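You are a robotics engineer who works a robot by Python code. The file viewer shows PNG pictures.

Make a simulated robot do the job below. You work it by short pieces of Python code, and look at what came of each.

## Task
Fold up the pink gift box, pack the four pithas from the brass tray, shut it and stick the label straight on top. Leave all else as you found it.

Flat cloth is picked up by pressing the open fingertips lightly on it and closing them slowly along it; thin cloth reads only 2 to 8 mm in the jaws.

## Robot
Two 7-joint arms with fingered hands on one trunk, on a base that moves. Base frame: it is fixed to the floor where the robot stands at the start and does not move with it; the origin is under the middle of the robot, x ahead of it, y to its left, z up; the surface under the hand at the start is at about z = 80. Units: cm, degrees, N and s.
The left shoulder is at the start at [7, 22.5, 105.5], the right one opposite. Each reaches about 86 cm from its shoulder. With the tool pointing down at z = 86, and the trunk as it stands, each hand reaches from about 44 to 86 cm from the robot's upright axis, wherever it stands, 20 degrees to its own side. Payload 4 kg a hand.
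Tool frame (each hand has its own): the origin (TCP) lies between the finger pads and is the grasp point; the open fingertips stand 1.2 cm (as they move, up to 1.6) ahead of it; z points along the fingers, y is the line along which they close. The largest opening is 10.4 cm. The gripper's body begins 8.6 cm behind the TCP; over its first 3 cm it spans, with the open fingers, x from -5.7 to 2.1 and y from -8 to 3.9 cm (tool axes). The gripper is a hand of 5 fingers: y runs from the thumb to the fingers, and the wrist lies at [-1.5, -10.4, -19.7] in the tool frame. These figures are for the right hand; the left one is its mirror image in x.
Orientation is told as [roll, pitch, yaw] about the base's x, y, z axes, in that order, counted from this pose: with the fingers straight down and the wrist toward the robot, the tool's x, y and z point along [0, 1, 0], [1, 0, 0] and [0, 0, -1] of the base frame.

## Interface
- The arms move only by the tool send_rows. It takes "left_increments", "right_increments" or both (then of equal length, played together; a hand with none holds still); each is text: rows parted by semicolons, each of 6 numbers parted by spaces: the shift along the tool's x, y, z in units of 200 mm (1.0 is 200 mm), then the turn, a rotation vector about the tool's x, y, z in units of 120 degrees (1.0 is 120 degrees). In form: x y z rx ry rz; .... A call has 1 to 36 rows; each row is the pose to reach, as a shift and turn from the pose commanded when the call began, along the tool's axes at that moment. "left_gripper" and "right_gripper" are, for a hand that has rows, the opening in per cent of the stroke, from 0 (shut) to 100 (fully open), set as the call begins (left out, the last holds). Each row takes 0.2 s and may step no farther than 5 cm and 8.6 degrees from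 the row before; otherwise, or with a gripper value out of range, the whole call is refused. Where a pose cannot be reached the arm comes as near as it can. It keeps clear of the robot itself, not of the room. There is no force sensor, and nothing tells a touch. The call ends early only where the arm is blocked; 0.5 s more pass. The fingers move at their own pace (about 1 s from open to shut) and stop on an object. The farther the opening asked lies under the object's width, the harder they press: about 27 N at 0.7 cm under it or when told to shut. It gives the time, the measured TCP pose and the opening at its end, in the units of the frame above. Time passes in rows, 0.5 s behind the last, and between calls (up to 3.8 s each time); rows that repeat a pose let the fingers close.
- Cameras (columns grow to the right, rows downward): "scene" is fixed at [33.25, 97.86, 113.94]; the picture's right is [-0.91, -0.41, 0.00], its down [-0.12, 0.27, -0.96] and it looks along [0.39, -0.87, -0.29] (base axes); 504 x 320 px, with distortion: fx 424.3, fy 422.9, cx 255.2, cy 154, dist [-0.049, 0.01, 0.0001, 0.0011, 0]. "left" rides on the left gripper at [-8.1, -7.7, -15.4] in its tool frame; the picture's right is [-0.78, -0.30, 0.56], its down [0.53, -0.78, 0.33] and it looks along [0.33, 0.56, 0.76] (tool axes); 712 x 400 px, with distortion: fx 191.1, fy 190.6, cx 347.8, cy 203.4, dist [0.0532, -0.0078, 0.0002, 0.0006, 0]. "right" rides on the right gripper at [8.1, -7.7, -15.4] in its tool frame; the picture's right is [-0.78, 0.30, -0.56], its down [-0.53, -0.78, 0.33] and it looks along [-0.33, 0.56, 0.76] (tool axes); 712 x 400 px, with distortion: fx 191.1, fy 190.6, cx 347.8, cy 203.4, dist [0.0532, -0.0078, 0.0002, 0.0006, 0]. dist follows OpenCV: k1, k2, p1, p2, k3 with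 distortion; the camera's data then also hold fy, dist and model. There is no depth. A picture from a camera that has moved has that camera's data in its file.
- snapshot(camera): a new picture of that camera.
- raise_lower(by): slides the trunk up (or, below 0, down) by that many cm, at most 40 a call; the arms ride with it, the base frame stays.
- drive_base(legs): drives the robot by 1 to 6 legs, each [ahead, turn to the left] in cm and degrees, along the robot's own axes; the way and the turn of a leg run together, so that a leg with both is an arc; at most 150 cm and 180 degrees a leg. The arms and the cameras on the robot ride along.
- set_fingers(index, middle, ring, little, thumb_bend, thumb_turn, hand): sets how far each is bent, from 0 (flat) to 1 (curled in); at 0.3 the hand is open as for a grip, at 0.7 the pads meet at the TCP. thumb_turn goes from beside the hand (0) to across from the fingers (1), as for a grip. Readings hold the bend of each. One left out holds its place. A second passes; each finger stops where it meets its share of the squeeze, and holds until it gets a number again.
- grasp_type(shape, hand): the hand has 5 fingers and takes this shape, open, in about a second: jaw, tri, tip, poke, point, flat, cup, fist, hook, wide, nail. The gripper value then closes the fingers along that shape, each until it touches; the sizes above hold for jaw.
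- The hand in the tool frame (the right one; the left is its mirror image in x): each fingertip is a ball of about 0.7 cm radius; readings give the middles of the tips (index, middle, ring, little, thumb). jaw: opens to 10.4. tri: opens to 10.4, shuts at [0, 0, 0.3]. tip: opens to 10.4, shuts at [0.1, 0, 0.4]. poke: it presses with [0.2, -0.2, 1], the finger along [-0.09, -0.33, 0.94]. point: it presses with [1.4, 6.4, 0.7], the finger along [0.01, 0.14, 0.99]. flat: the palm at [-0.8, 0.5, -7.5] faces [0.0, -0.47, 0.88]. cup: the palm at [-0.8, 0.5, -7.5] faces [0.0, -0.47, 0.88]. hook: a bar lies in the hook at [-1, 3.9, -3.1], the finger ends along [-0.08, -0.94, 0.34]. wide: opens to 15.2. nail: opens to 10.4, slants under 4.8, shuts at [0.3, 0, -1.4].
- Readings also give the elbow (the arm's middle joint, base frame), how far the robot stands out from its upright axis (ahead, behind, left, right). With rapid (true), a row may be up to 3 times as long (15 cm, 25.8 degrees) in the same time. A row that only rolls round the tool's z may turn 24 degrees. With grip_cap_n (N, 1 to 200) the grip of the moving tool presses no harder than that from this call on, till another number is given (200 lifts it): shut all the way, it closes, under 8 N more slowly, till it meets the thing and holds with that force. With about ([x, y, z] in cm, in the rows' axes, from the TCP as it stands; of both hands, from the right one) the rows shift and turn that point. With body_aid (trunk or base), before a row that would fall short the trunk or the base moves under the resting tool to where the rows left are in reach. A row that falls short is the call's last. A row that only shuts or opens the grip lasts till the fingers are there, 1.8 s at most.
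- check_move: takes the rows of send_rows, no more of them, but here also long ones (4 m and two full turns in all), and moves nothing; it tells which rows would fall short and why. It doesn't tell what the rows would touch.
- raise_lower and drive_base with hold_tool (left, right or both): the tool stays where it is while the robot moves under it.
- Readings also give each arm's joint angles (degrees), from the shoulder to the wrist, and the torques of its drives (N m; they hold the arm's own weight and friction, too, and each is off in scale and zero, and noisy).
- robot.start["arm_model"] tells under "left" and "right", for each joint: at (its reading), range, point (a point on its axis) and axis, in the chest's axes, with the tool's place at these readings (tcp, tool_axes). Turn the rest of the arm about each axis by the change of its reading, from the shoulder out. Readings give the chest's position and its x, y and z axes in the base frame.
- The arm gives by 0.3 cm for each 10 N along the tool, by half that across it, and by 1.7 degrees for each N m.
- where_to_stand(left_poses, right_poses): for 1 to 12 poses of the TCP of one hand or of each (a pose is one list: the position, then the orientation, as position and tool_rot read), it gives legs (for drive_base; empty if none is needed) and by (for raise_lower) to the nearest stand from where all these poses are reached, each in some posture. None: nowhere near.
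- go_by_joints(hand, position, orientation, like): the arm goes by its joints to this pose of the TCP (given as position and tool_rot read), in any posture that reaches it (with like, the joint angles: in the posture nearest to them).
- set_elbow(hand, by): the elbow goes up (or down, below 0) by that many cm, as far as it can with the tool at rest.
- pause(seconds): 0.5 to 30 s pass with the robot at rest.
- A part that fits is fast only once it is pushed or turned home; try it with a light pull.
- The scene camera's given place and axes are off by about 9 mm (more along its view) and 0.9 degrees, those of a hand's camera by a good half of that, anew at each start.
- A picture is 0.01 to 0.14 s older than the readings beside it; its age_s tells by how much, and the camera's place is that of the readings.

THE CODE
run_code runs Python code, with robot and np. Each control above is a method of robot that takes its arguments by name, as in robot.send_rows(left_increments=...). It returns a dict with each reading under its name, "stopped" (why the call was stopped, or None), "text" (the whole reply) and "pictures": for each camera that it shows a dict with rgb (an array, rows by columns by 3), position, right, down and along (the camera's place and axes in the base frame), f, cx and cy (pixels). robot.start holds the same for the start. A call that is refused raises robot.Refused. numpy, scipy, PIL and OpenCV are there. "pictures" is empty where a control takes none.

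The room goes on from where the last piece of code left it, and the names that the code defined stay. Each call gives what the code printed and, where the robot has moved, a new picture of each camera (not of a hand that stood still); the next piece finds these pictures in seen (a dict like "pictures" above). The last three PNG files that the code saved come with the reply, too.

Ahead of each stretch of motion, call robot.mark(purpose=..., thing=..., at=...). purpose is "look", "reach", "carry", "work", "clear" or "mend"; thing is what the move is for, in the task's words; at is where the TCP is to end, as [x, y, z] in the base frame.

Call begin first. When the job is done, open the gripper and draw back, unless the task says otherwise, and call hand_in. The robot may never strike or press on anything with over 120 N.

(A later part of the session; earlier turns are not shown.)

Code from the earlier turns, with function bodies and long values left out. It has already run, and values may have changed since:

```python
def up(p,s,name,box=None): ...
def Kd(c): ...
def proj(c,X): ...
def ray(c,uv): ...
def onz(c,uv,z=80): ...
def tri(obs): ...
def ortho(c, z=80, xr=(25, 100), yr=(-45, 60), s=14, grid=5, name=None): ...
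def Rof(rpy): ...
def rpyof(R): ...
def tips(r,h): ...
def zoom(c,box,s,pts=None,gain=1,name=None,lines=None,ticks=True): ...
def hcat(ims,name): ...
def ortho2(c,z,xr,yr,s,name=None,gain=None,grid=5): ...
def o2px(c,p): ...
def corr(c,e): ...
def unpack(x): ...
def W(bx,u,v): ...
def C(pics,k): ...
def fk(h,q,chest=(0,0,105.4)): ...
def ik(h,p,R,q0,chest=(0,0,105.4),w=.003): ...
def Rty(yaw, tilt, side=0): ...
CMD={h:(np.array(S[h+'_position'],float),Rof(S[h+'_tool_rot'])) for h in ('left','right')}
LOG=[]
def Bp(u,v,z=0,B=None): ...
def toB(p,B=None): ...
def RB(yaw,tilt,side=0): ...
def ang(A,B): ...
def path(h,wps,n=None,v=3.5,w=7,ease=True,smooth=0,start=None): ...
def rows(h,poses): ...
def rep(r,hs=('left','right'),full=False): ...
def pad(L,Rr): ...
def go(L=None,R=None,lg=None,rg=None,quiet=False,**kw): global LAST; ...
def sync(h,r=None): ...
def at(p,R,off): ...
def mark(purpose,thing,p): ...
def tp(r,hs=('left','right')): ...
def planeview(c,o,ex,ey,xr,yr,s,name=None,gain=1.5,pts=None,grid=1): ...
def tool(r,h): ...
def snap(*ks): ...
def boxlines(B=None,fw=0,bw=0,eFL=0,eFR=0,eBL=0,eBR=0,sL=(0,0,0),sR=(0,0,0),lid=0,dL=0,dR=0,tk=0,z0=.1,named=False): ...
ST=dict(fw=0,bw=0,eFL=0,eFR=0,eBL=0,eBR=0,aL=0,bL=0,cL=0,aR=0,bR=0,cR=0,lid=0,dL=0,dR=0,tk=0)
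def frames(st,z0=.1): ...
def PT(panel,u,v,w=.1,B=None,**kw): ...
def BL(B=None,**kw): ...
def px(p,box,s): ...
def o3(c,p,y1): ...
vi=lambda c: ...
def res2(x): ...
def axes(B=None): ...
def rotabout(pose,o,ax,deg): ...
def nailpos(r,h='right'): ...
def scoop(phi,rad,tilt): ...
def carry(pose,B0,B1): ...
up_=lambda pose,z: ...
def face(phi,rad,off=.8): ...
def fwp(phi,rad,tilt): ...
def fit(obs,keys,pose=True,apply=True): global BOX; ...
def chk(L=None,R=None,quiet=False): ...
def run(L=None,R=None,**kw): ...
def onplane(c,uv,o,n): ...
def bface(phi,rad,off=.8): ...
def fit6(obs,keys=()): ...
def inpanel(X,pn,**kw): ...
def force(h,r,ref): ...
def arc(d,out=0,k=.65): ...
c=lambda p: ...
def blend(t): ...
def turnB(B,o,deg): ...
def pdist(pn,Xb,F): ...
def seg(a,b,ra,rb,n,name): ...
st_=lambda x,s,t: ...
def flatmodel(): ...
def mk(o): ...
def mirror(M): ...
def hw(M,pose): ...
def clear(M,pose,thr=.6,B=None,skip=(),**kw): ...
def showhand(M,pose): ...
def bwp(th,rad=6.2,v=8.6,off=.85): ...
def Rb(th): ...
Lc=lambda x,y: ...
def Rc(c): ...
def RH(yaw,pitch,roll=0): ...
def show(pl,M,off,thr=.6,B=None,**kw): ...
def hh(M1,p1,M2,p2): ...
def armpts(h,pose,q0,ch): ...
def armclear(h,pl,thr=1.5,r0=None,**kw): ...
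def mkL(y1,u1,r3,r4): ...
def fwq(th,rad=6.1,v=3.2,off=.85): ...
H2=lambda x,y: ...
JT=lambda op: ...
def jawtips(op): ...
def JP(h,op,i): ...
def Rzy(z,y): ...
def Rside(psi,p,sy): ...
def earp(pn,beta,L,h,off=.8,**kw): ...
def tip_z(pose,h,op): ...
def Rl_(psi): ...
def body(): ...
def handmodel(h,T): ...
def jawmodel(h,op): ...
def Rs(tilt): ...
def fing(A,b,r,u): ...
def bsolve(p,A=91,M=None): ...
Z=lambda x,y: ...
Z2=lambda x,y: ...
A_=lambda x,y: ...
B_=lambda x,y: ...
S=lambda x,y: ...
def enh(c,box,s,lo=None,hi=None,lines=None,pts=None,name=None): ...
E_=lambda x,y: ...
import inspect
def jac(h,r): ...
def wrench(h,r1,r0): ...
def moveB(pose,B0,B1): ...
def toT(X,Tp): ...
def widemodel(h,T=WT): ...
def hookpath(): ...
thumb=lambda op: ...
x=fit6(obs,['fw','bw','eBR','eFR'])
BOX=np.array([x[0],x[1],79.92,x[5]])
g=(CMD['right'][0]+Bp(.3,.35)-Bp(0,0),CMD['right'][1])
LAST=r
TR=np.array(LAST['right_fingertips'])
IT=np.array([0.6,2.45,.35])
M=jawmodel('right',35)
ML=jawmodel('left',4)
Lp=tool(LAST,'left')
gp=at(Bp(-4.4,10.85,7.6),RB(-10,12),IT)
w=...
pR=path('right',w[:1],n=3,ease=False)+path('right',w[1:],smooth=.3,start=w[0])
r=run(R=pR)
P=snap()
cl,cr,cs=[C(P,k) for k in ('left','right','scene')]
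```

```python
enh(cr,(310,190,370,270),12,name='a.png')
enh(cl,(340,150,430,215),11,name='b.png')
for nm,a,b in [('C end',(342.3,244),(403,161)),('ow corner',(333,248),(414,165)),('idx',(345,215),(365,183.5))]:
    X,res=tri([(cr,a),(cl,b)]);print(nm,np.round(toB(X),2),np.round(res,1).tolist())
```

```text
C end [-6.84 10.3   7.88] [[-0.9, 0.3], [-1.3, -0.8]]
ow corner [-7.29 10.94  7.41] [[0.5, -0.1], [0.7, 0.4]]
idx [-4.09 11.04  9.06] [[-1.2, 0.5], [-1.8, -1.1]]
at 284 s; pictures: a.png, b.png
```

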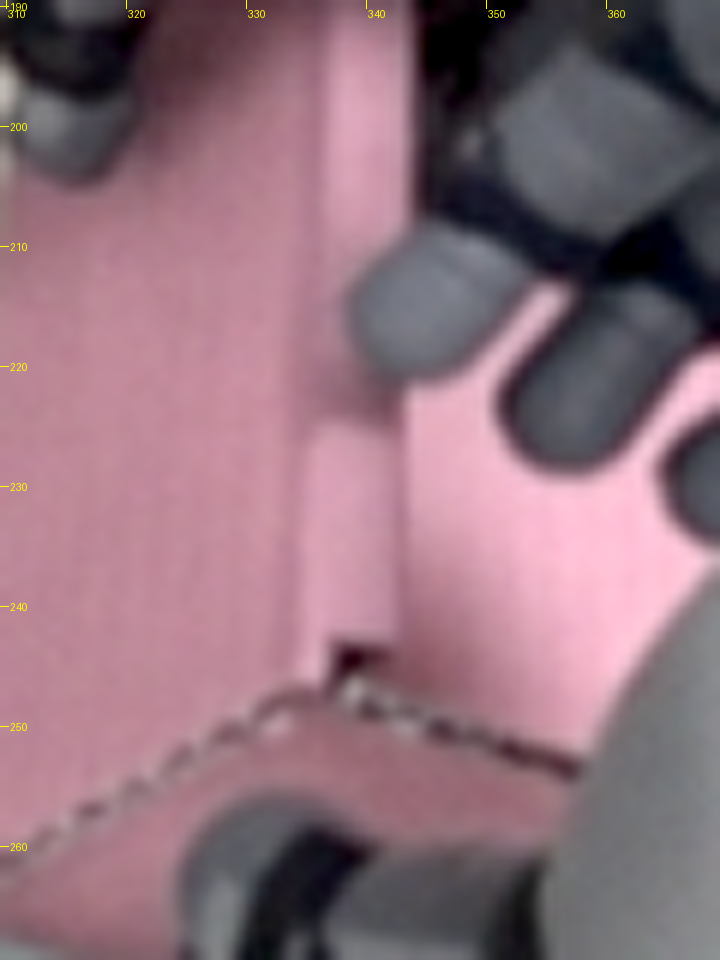

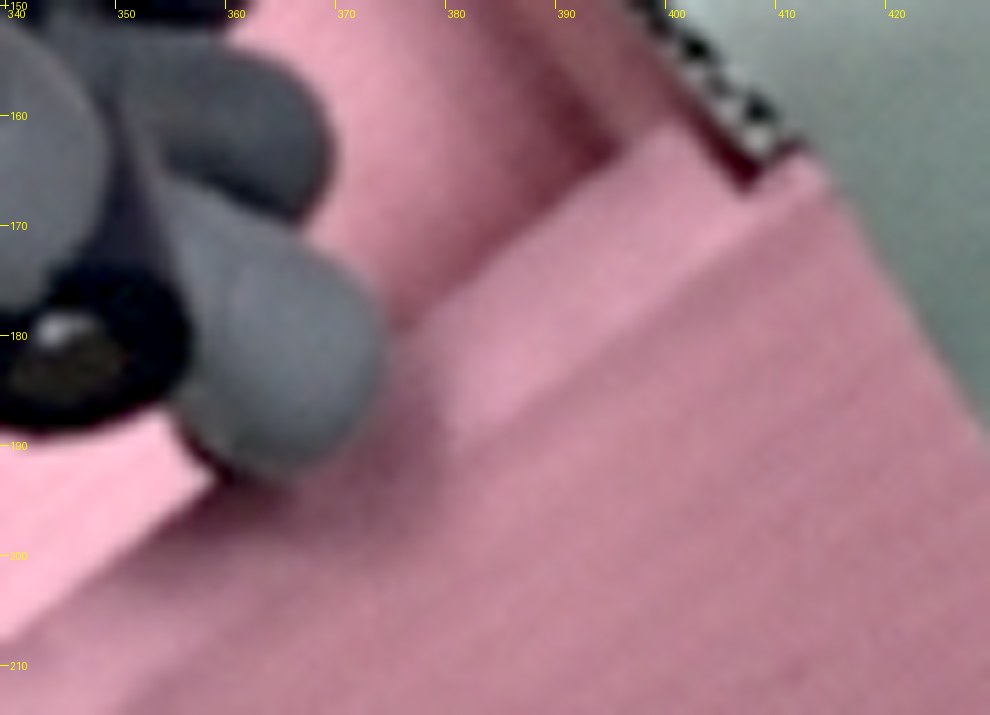

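```python
P0=P
d=Bp(0,-.5,0)-Bp(0,0,0)
a=(CMD['right'][0]+d+[0,0,-.4],CMD['right'][1]);b=(CMD['right'][0]+d+[0,0,-1.75],CMD['right'][1])
mark('work','top of the left wall',b[0])
r=run(R=[a]+path('right',[b],n=3,start=a,ease=False))
rep(r,['left']);print(wrench('right',LOG[-1],LOG[-2]))
P=snap()
cl,cr,cs=[C(P,k) for k in ('left','right','scene')]
enh(cr,(290,170,370,280),9,name='a.png')
enh(cl,(340,150,430,215),11,name='b.png')
```

```text
t 285.0 chest [-2.28, -0.1, 115.59]
right pos [34.87 -5.3  88.54] err [-0.07  0.21  1.04] rot err [ 1.4  -0.17 -0.03] open 3.59 jaw elbow [22.58, -47.41, 103.48]
   q [53.1, 52.6, -67.9, 124.3, -87.9, 50.1, 147.3] tq [3.9, 5.97, -3.17, -2.16, -1.62, 2.99, -0.75]
   bend [0.57, 0.56, 0.56, 0.56, 0.57, 1.0] tips [[0.52, 2.47, 0.4], [-1.09, 2.52, 0.38], [-2.75, 2.53, -0.02], [-4.23, 2.78, -1.18], [0.09, -2.5, 0.32]]
   tips in box [[-4.17, 10.29, 8.8], [-4.41, 8.7, 8.84], [-4.78, 7.08, 9.24], [-5.06, 5.63, 10.43], [-9.02, 10.71, 7.73]]
t 285.0 chest [-2.28, -0.1, 115.59]
left pos [33.3   2.74 83.66] err [-0.36  0.1   0.46] rot err [-0.11  0.08  0.3 ] open 0.21 jaw elbow [9.03, 24.46, 82.77]
   q [5.1, 6.4, -57.8, 133.6, -35.7, -107.0, 49.7] tq [2.54, -3.95, -0.14, 5.33, 0.02, 0.25, 0.22]
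   bend [0.72, 0.71, 0.72, 0.72, 0.61, 1.0] tips [[-0.61, 0.19, 0.23], [1.06, 0.0, 0.39], [2.69, 0.22, -0.14], [4.02, 0.17, -1.28], [-0.19, -1.63, 0.16]]
   tips in box [[0.86, 10.02, 3.54], [2.53, 10.12, 3.35], [4.16, 9.92, 3.91], [5.5, 10.1, 5.02], [1.35, 11.81, 3.33]]
[ -1.51   1.62 -24.82  -1.9   -0.24   0.12]
at 285 s; pictures: scene, right, a.png, b.png
```

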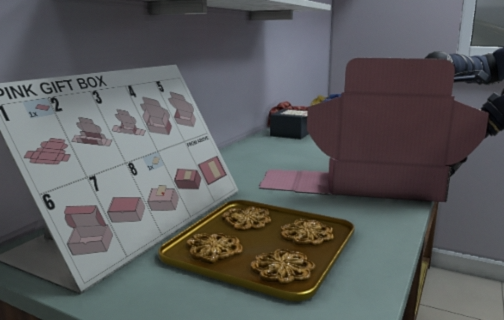

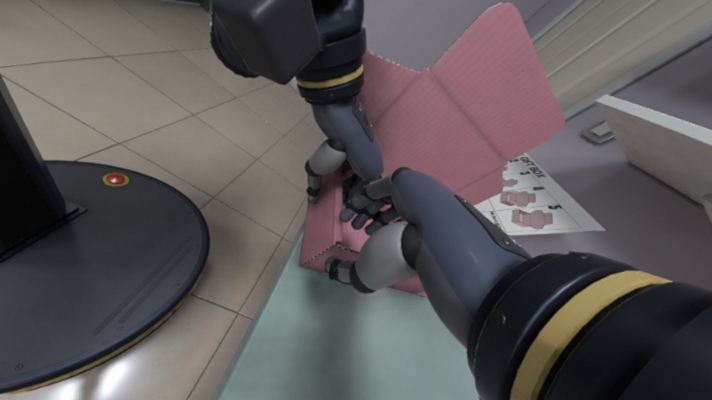

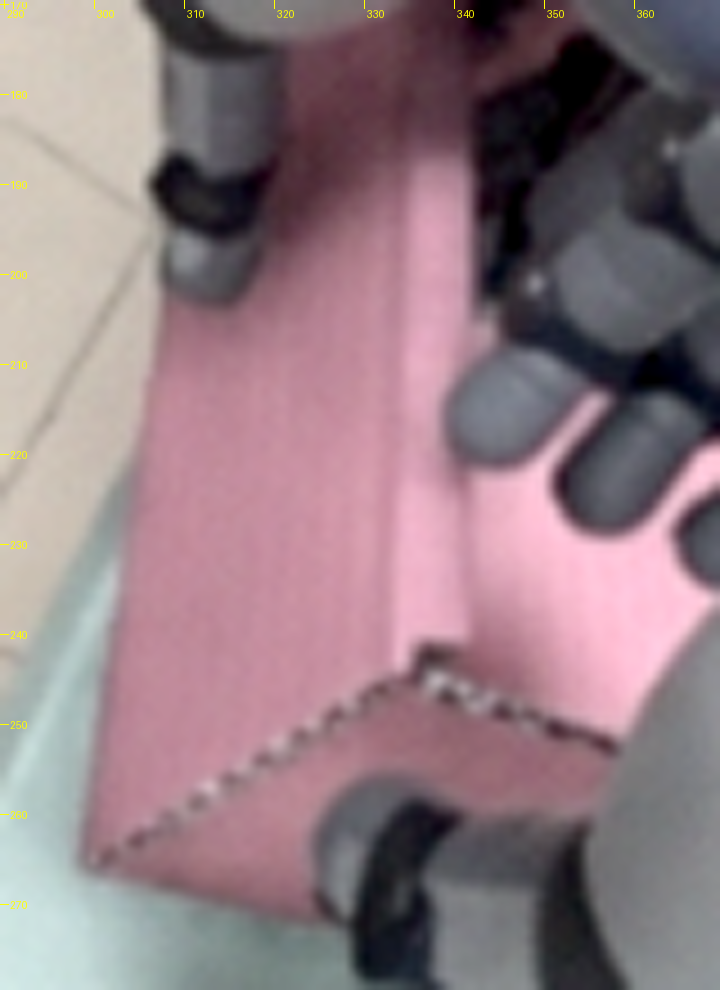

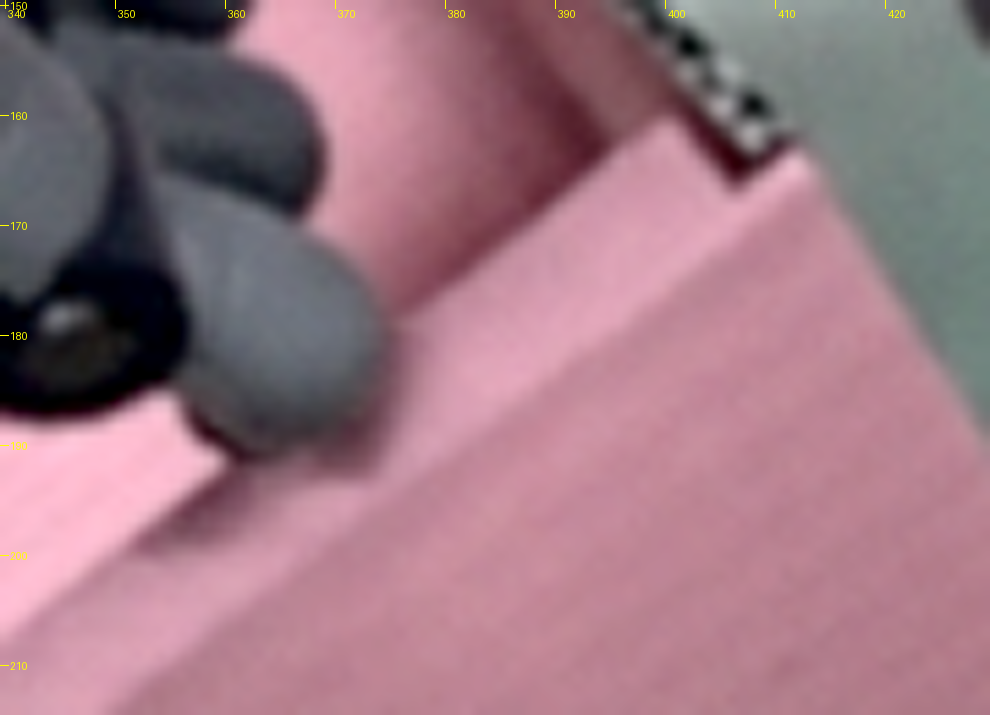

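```python
P1=P
g=(CMD['left'][0]+[0,0,-.2],CMD['left'][1])
r=run(L=[g,g,g],lg=0,grip_cap_n=8)
rep(r,['right']);print(wrench('right',LOG[-1],LOG[-3]))
P=snap()
cl,cr,cs=[C(P,k) for k in ('left','right','scene')]
enh(cr,(290,170,370,280),9,name='a.png')
enh(cl,(340,150,430,215),11,name='b.png')
```

```text
t 286.0 chest [-2.28, -0.08, 115.55]
left pos [33.23  2.74 83.47] err [-0.43  0.1   0.47] rot err [-0.13  0.18  0.3 ] open 0.55 jaw elbow [8.7, 24.45, 82.85]
   q [5.0, 6.5, -57.7, 133.6, -35.6, -106.8, 49.7] tq [2.61, -3.37, -0.26, 4.23, -0.09, 0.24, 0.22]
   bend [0.71, 0.71, 0.71, 0.72, 0.61, 1.0] tips [[-0.6, 0.3, 0.25], [0.71, 0.2, 0.54], [2.71, 0.43, 0.03], [4.02, 0.17, -1.28], [-0.22, -1.76, 0.24]]
   tips in box [[0.88, 9.98, 3.35], [2.19, 9.98, 3.05], [4.18, 9.76, 3.58], [5.51, 10.16, 4.83], [1.33, 12.0, 3.04]]
t 286.0 chest [-2.28, -0.08, 115.55]
right pos [34.8  -5.28 88.41] err [-0.14  0.23  0.91] rot err [ 1.5  -0.07 -0.01] open 3.61 jaw elbow [22.69, -47.65, 103.39]
   q [52.9, 52.6, -67.9, 124.2, -87.9, 50.0, 147.1] tq [5.38, 5.26, -2.02, -1.64, -1.26, 2.66, -0.66]
   bend [0.56, 0.56, 0.56, 0.56, 0.57, 1.0] tips [[0.52, 2.47, 0.4], [-1.09, 2.52, 0.38], [-2.75, 2.53, -0.02], [-4.23, 2.78, -1.18], [0.09, -2.5, 0.32]]
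   tips in box [[-4.14, 10.36, 8.68], [-4.37, 8.76, 8.71], [-4.74, 7.15, 9.1], [-5.03, 5.69, 10.29], [-8.99, 10.78, 7.6]]
[ -0.35   2.89 -20.26  -2.38   0.06   0.38]
at 286 s; pictures: scene, left, a.png, b.png
```

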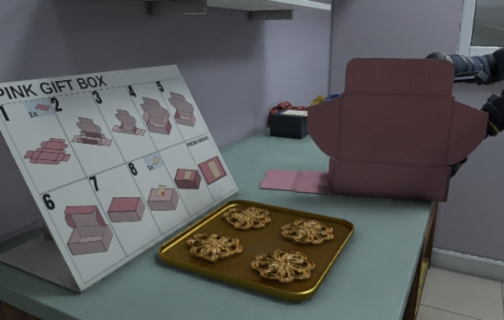

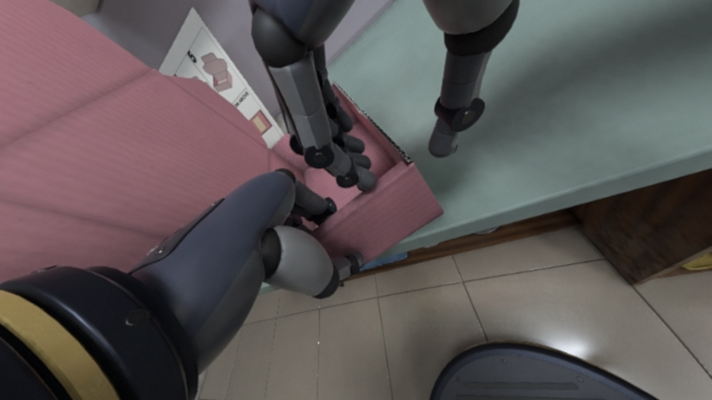

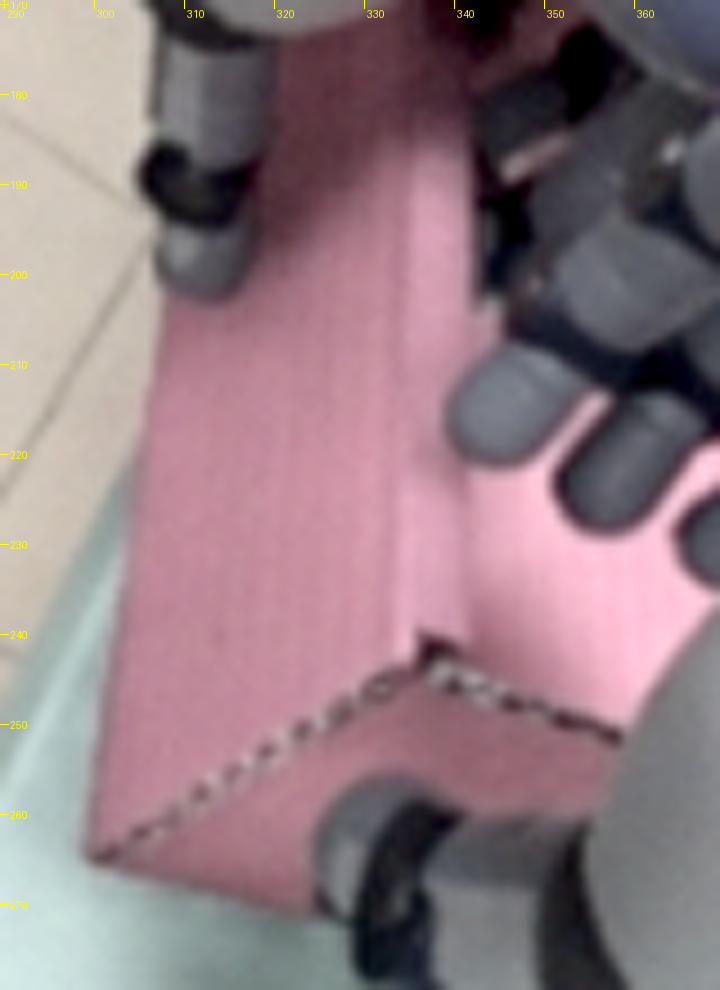

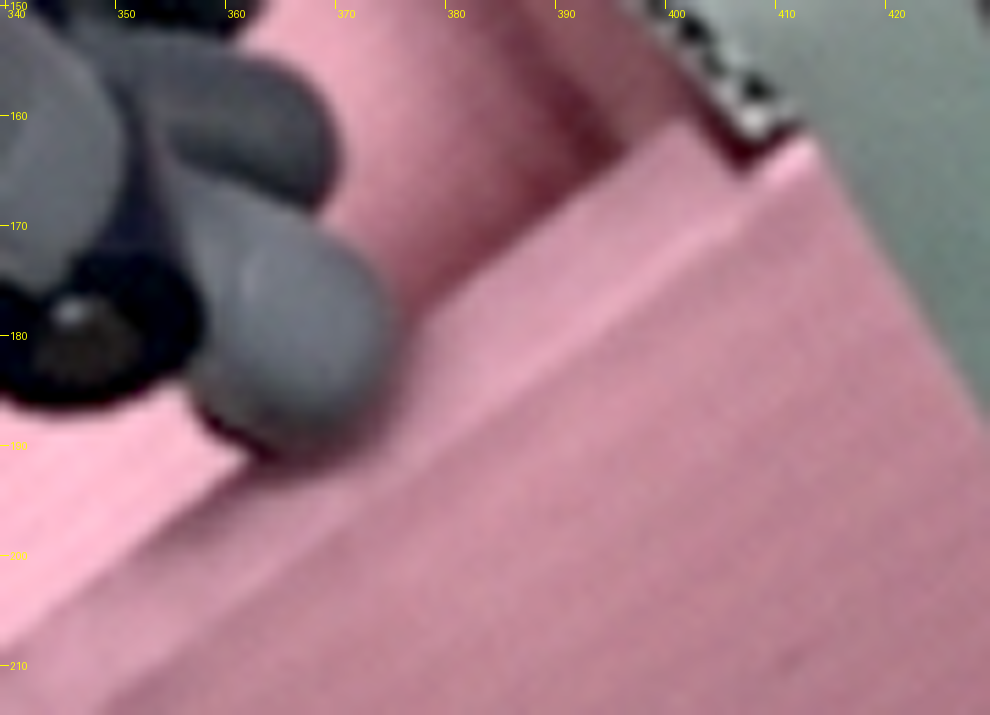

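```python
b=(CMD['right'][0]+[0,0,-.55],CMD['right'][1])
r=run(R=path('right',[b],n=2,ease=False))
print(wrench('right',LOG[-1],LOG[-4]))
P2=P;P=snap()
cl,cr,cs=[C(P,k) for k in ('left','right','scene')]
I=[enh(C(q,'left'),(370,150,430,200),8) for q in (P1,P2,P)]
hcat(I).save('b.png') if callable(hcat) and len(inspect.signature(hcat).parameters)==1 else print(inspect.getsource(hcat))
```

```text
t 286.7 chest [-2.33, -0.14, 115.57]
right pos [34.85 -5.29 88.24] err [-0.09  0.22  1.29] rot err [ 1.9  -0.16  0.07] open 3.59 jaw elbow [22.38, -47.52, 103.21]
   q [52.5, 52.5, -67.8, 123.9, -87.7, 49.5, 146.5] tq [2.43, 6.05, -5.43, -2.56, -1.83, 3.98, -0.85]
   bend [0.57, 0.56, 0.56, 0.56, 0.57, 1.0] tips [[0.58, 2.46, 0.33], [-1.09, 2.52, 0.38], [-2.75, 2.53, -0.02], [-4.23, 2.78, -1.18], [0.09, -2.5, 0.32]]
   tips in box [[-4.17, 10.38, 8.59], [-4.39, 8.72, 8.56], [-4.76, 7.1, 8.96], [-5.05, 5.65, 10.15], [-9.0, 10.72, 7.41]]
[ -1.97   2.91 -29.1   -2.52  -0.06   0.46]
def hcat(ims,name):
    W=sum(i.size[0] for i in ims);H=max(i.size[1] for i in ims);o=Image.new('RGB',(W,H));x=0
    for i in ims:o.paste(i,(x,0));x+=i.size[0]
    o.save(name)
at 287 s; pictures: scene
```

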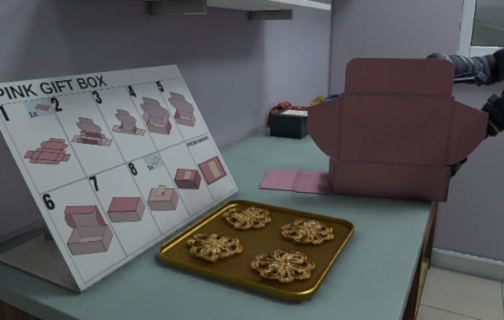

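```python
hcat(I,'b.png')
hcat([enh(C(q,'right'),(320,225,365,262),11) for q in (P1,P2,P)],'a.png')
```

```text
at 287 s; pictures: b.png, a.png
```

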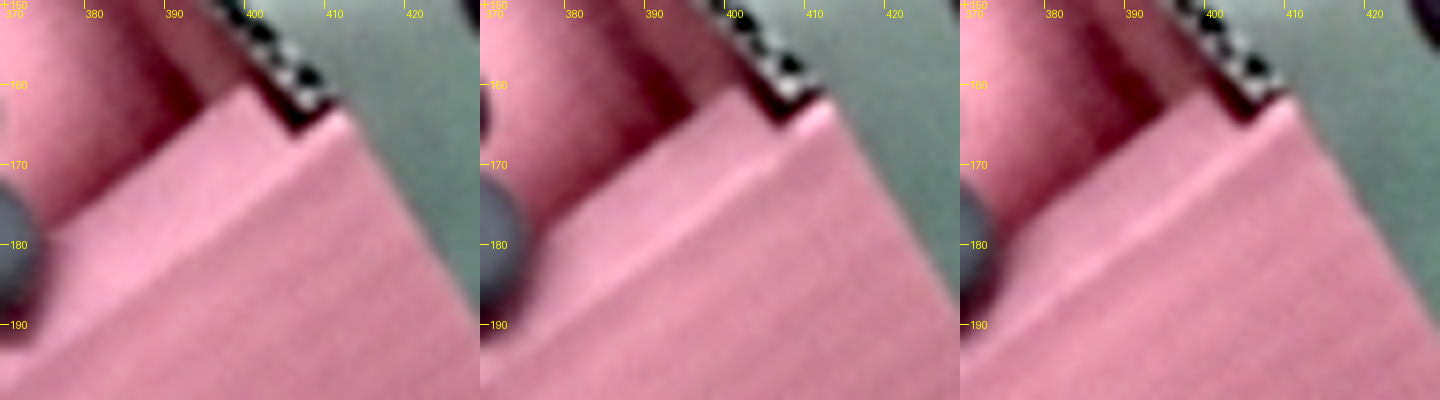

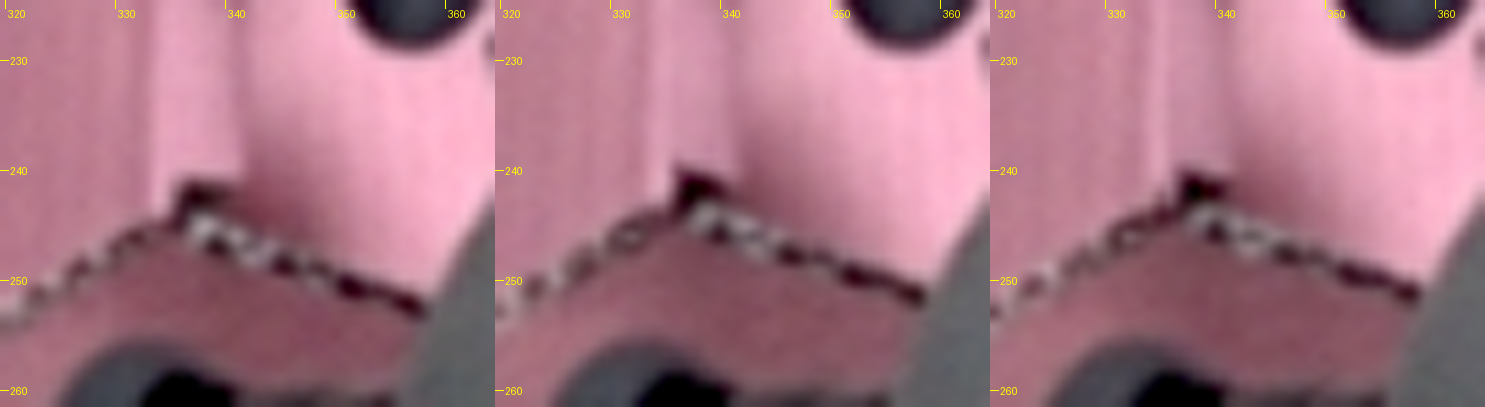

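```python
obs=[(cs,'iwR',(6.6,-27.15),(259.7,187)),(cl,'base',(-7.25,11.68,0),(443,213)),(cr,'base',(-7.25,11.68,0),(299,264.5))]
zoom(cs,(240,50,504,215),5,name='a.png',gain=1.8,lines=BL(turnB(BOX,Bp(1.3,11.3),1.5)))
B0=turnB(BOX,Bp(1.3,11.3),1.5);ST.update(bL=90,cL=90,aL=90,fw=90,bw=89,eFL=90,eBL=90)
yaw1=-52
B1=np.array([0,5.0,79.92,yaw1]);c=Bp(-7.25,-11.6,B=B1);B1[0]=32.9+.032*c[1]-0.8-c[0];print(B0,B1)
L0=(CMD['left'][0]+[0,0,.35],CMD['left'][1])
def Bi(f): return B0+(B1-B0)*f
def Lturn(f):
    p,R=carry(L0,B0,Bi(f));return (p,R@Rty(0,0).T@Rty(0,-9*f))
N=23;wt=np.ones(N);wt[:2]=[.35,.7];wt[-3:]=[.8,.55,.25];fs=np.cumsum(wt)/wt.sum()
pL=[CMD['left']]*2+[L0]+[Lturn(f) for f in fs];Bs=[B0]*3+[Bi(f) for f in fs]
def Rr(tilt,B=None): return Rty(90+(BOX if B is None else B)[3],tilt)
FMR=JP('right',50,1);TSR=JP('right',50,4);JR=jawmodel('right',50);print(FMR,TSR)
Rst=at(Bp(1.4,-24.5,-5.0,B=B1),Rr(76,B1),FMR)
c0=CMD['right']
wR=[(c0[0]+[0,-.3,2.6],c0[1]),(c0[0]+[-3,-7,4.5],Rty(84,18)),(np.array([23,-19,86.]),Rty(60,42)),(Rst[0]+[-2,-2,0.5],Rty(42,72)),Rst]
pR=path('right',wR[:1],n=2,ease=False)+path('right',wR[1:],n=14,smooth=.4,start=wR[0])
pR+=[pR[-1]]*(len(pL)-len(pR))
ML=jawmodel('left',4)
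for i,(a,b,Bk) in enumerate(zip(pL,pR,Bs)):
    print(i,round(Bk[3]),np.round(b[0],1),clear(JR,b,1.5,B=Bk),hh(ML,a,JR,b)[0],clear(ML,a,.3,B=Bk,skip=('iwL','owL','eBL','eFL','topL')))
print(chk(pL,pR))
```

```text
[ 43.59   3.54  79.92 102.49] [ 45.82   5.    79.92 -52.  ]
[-1.1  3.3  0.4] [ 0.   -3.4   0.25]
0 102 [34.9 -5.7 88.3] {'idx-eFL+': 0.8, 'idx-owL+': 0.8, 'idx-topL-': 0.4, 'idx-iwL-': 0.4} 1.4 {}
1 102 [34.9 -5.8 89.6] {} 1.8 {}
2 102 [34.2 -7.4 90. ] {} 3.3 {}
3 100 [ 32.8 -10.5  90.9] {} 5.3 {}
4 95 [ 31.2 -13.   91. ] {} 6.4 {}
5 87 [ 29.4 -14.4  89.9] {} 9.2 {}
6 80 [ 27.5 -15.7  88.7] {} 12.9 {}
7 72 [ 25.6 -17.1  87.6] {} 17.1 {}
8 65 [ 23.7 -18.5  86.4] {} 21.7 {}
9 57 [ 23.1 -18.3  84.3] {} 25.1 {}
10 50 [ 23.3 -17.   81.5] {} 26.5 {}
11 42 [ 23.4 -15.8  78.7] {} 26.9 {}
12 35 [ 23.6 -14.6  75.9] {} 27.6 {}
13 27 [ 23.7 -13.4  73.2] {} 28.5 {}
14 20 [ 24.9 -11.9  72. ] {} 28.1 {}
15 12 [ 25.8 -11.1  71.8] {} 27.9 {}
16 5 [ 25.8 -11.1  71.8] {} 28.5 {}
17 -3 [ 25.8 -11.1  71.8] {} 29.1 {}
18 -10 [ 25.8 -11.1  71.8] {} 29.7 {}
19 -18 [ 25.8 -11.1  71.8] {} 30.1 {}
20 -25 [ 25.8 -11.1  71.8] {} 30.5 {}
21 -33 [ 25.8 -11.1  71.8] {'ring2-iwR-': 1.5} 30.8 {}
22 -40 [ 25.8 -11.1  71.8] {} 31.1 {}
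23 -46 [ 25.8 -11.1  71.8] {} 31.2 {}
24 -50 [ 25.8 -11.1  71.8] {} 31.2 {}
25 -52 [ 25.8 -11.1  71.8] {} 31.1 {}
26 rows: every row is in reach
True
at 287 s; pictures: scene, a.png
```

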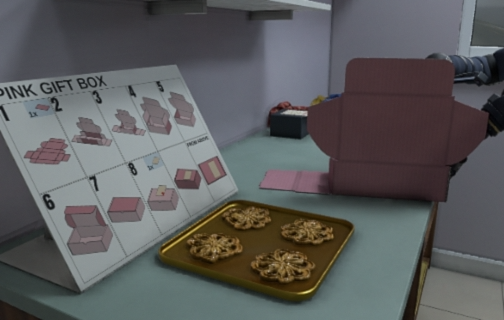

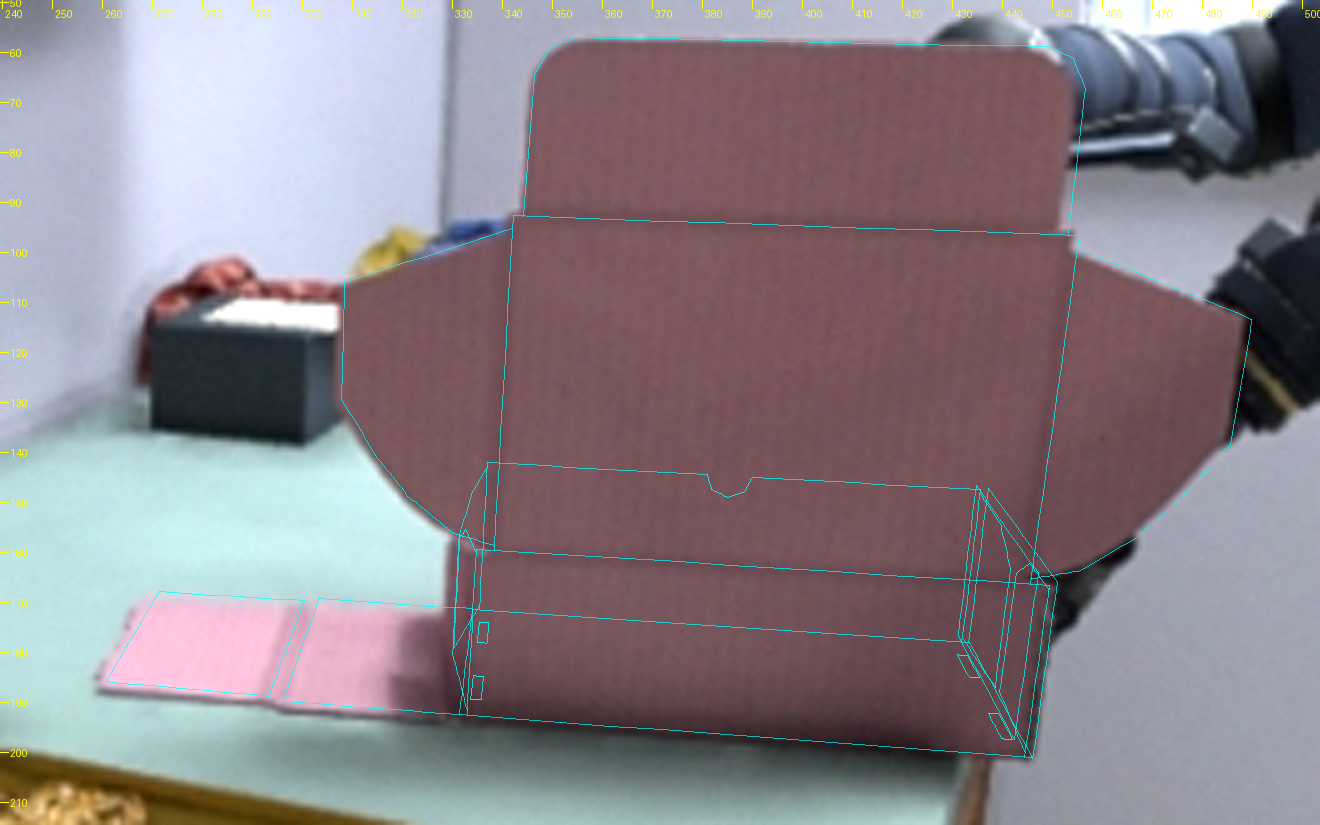

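```python
B0=turnB(BOX,Bp(1.3,11.3),2.4)
pL=[CMD['left']]*2+[L0]+[Lturn(f) for f in fs]
q=np.array(LAST['left_joint angles'])
for p in pL[::3]+[pL[-1]]:
    q,e,J=armpts('left',p,q,np.array([-2.1,0,115.5]));print(np.round(J[3]),np.round(J[5]),np.round(q),round(e,2))
mark('work','pink gift box',pL[-1][0])
r=run(L=pL,R=pR,lg=0,grip_cap_n=200)
BOX=B1.copy()
P=snap()
cl,cr,cs=[C(P,k) for k in ('left','right','scene')]
zoom(cs,(240,40,504,240),5,name='a.png',lines=BL(),gain=1.5)
zoom(cr,(0,0,712,400),2,name='b.png',lines=BL())
zoom(cl,(150,0,560,330),3.3,name='c.png',lines=BL(),gain=1.2)
```

```text
[ 9. 25. 83.] [ 20.   2. 101.] [   5.    7.  -58.  133.  -35. -106.   50.] 0.0
[ 9. 26. 83.] [ 20.   3. 101.] [   5.    8.  -57.  135.  -33. -105.   48.] 0.0
[10. 35. 85.] [ 22.  11. 102.] [  6.  24. -47. 142.  -6. -92.  38.] 0.0
[11. 43. 90.] [ 27.  19. 102.] [ 11.  41. -36. 138.  28. -73.  21.] 0.0
[14. 45. 94.] [ 35.  24. 102.] [ 18.  46. -31. 125.  60. -67. -12.] 0.0
[19. 43. 94.] [ 44.  26. 102.] [ 30.  40. -32. 107.  79. -78. -43.] 0.0
[26. 39. 95.] [ 52.  25. 103.] [ 43.  31. -37.  87.  86. -93. -68.] 0.0
[32. 33. 99.] [ 60.  20. 103.] [  55.   20.  -44.   65.   86. -104.  -92.] 0.0
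[ 35.  27. 102.] [ 64.  15. 103.] [  64.   10.  -51.   46.   82. -111. -112.] 0.0
[ 35.  26. 103.] [ 64.  15. 103.] [  65.    9.  -52.   44.   82. -111. -115.] 0.0
t 292.8 chest [-1.99, -0.01, 115.52]
left pos [54.19 10.45 83.55] err [-0.19  0.35  0.2 ] rot err [0.17 0.11 0.4 ] open 0.01 jaw elbow [35.27, 27.56, 103.8]
   q [67.2, 11.8, -59.2, 45.4, 89.8, -108.2, -113.6] tq [19.75, -1.2, 4.6, 3.71, 0.53, -0.23, 0.21]
   bend [0.72, 0.72, 0.72, 0.72, 0.62, 1.0] tips [[-0.63, 0.14, 0.19], [0.95, -0.02, 0.35], [2.57, 0.0, -0.1], [4.22, -0.06, -1.24], [-0.06, -1.76, 0.31]]
   tips in box [[5.59, -11.38, 3.44], [4.19, -12.14, 3.28], [2.69, -12.74, 3.72], [1.18, -13.43, 4.86], [5.79, -13.36, 3.32]]
right pos [ 25.87 -10.87  71.75] err [ 0.11  0.18 -0.06] rot err [-0.13 -0.23  0.03] open 3.51 jaw elbow [10.7, -44.03, 91.05]
   q [14.3, 44.2, -103.3, 86.4, 57.1, 87.6, -33.0] tq [4.33, 6.95, 0.36, 3.8, -0.47, 1.39, -0.15]
   bend [0.56, 0.56, 0.56, 0.56, 0.57, 1.0] tips [[0.6, 2.44, 0.42], [-1.09, 2.52, 0.38], [-2.75, 2.53, -0.02], [-4.23, 2.78, -1.18], [0.09, -2.5, 0.32]]
   tips in box [[-9.47, 19.5, -5.9], [-10.99, 18.75, -5.81], [-12.64, 18.34, -5.7], [-14.44, 18.62, -5.17], [-10.53, 20.41, -10.67]]
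at 293 s; pictures: scene, right, left, a.png, b.png, c.png
```

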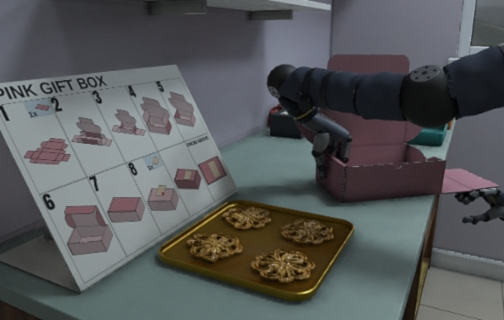

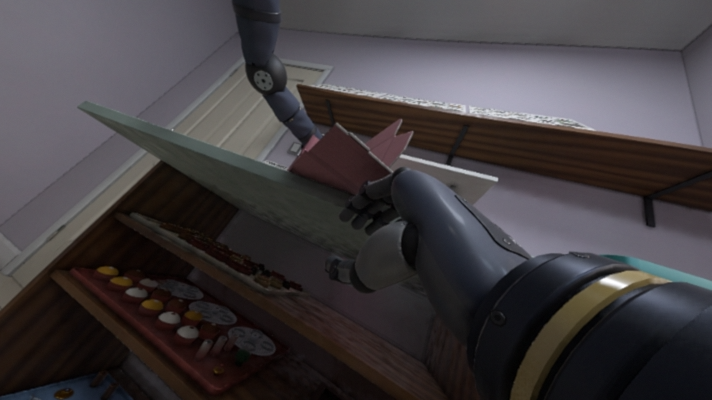

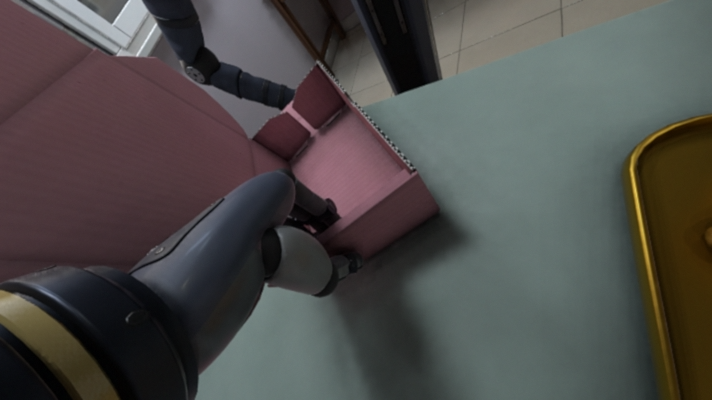

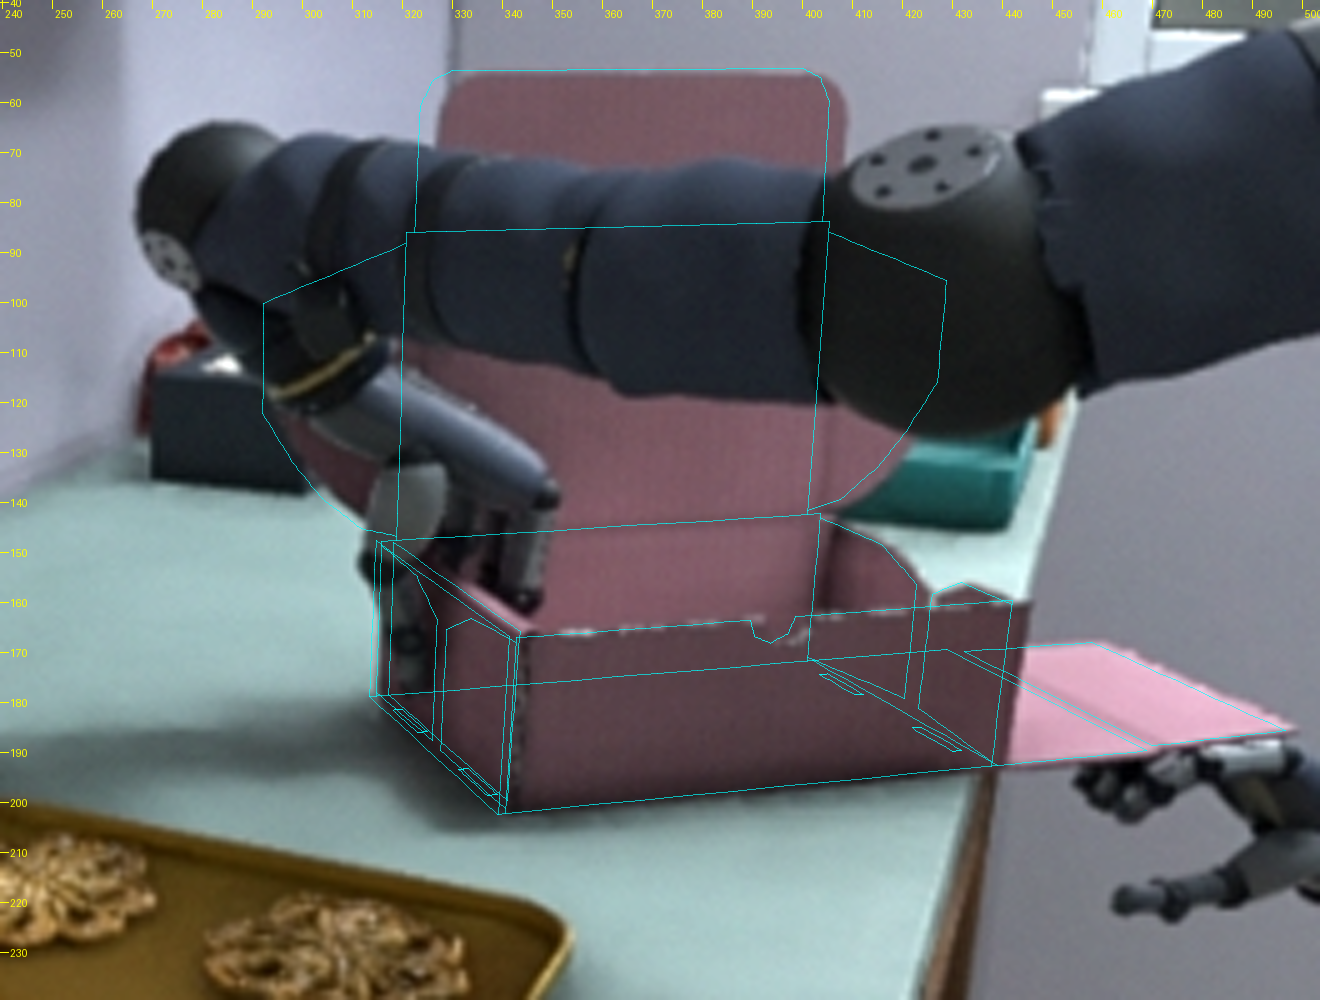

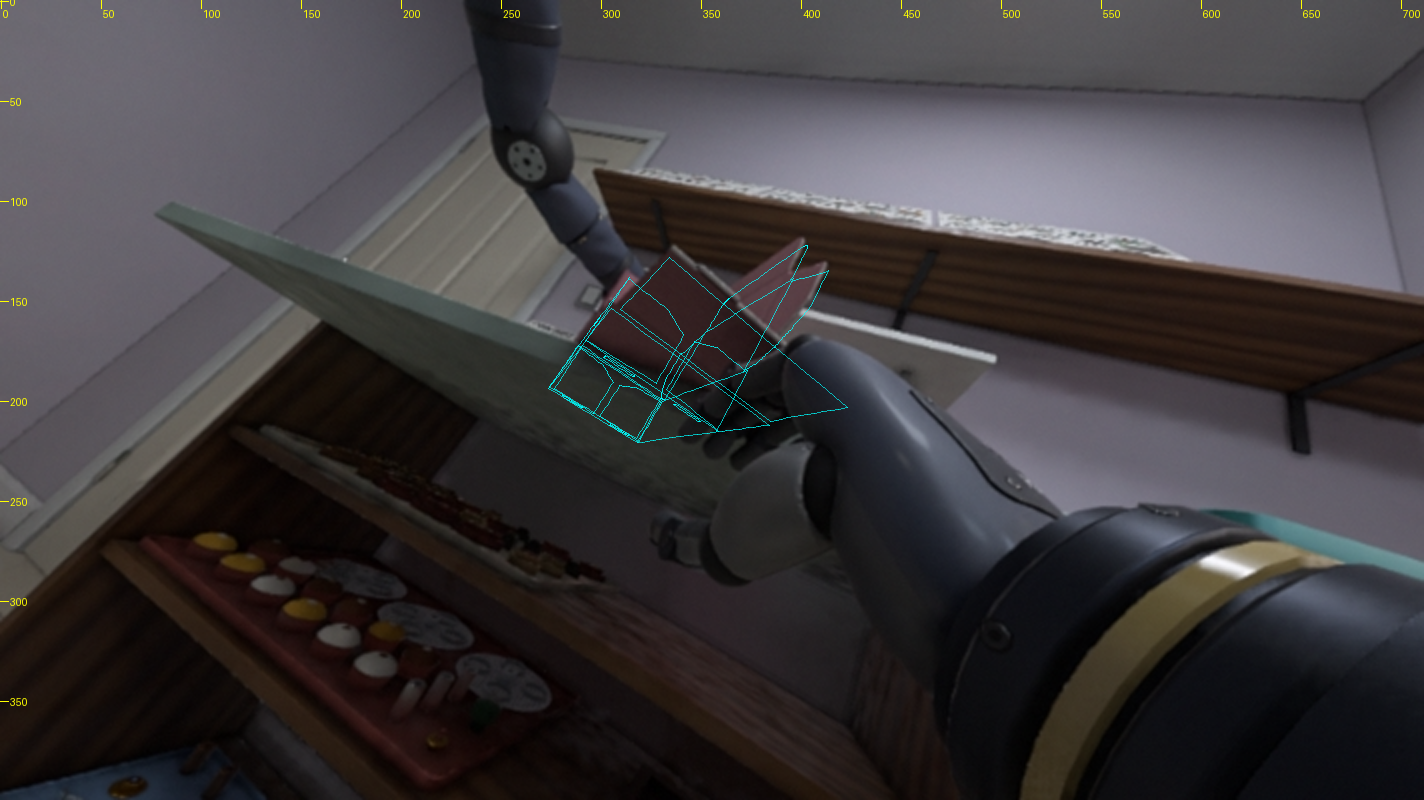

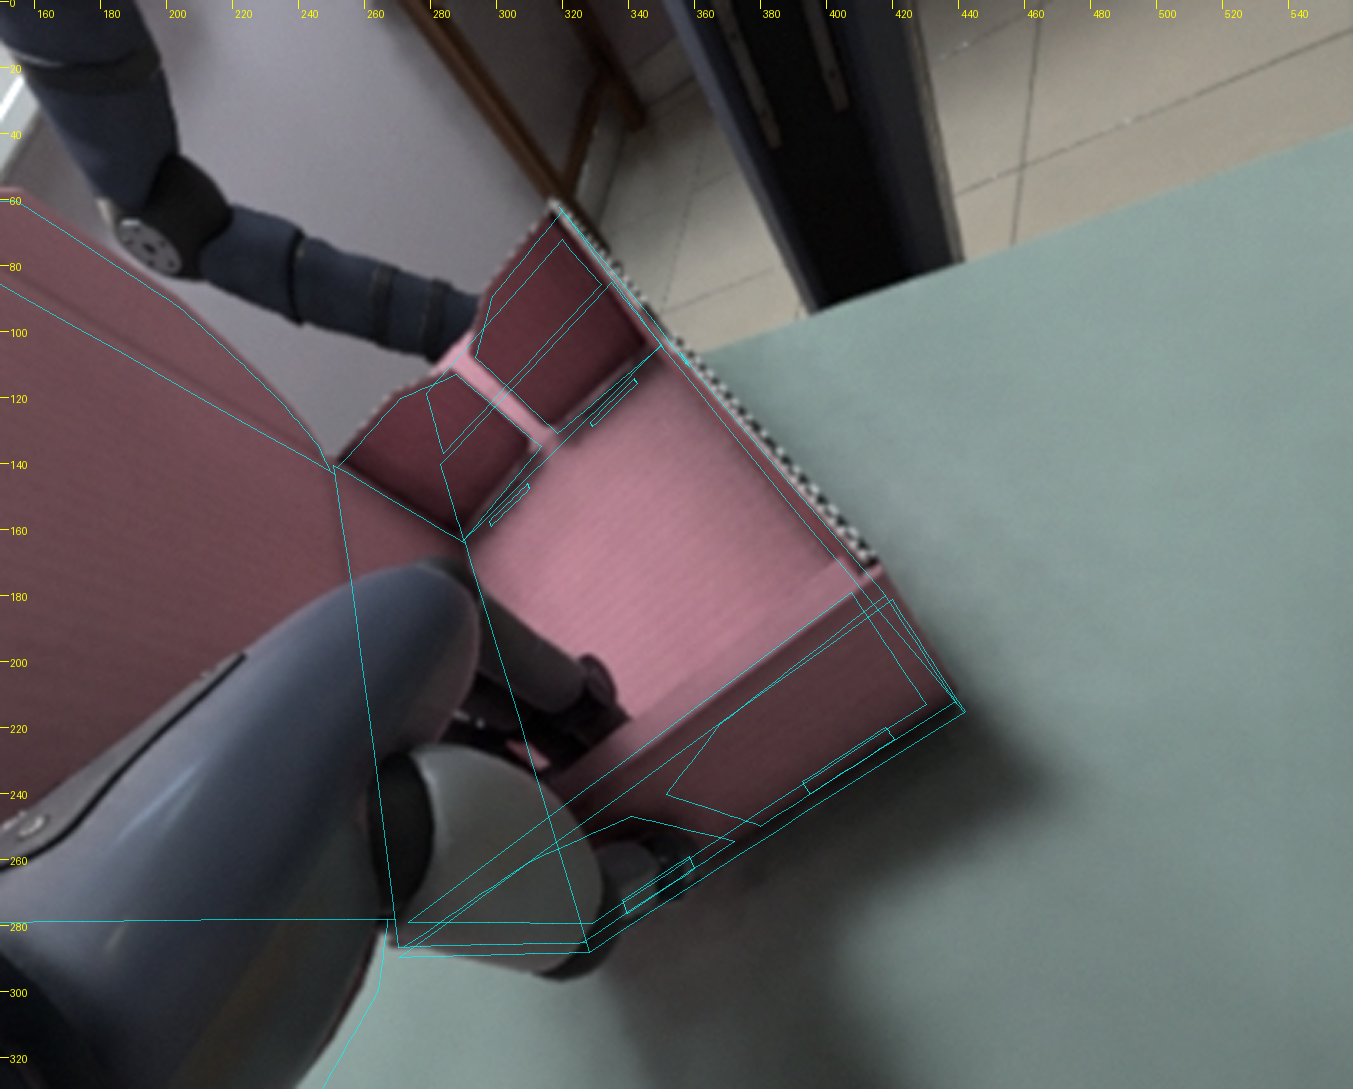

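```python
enh(cs,(300,130,504,215),7,name='a.png')
enh(cl,(240,50,360,175),9,name='b.png')
enh(cl,(390,155,460,230),10,name='c.png')
```

```text
at 293 s; pictures: a.png, b.png, c.png
```

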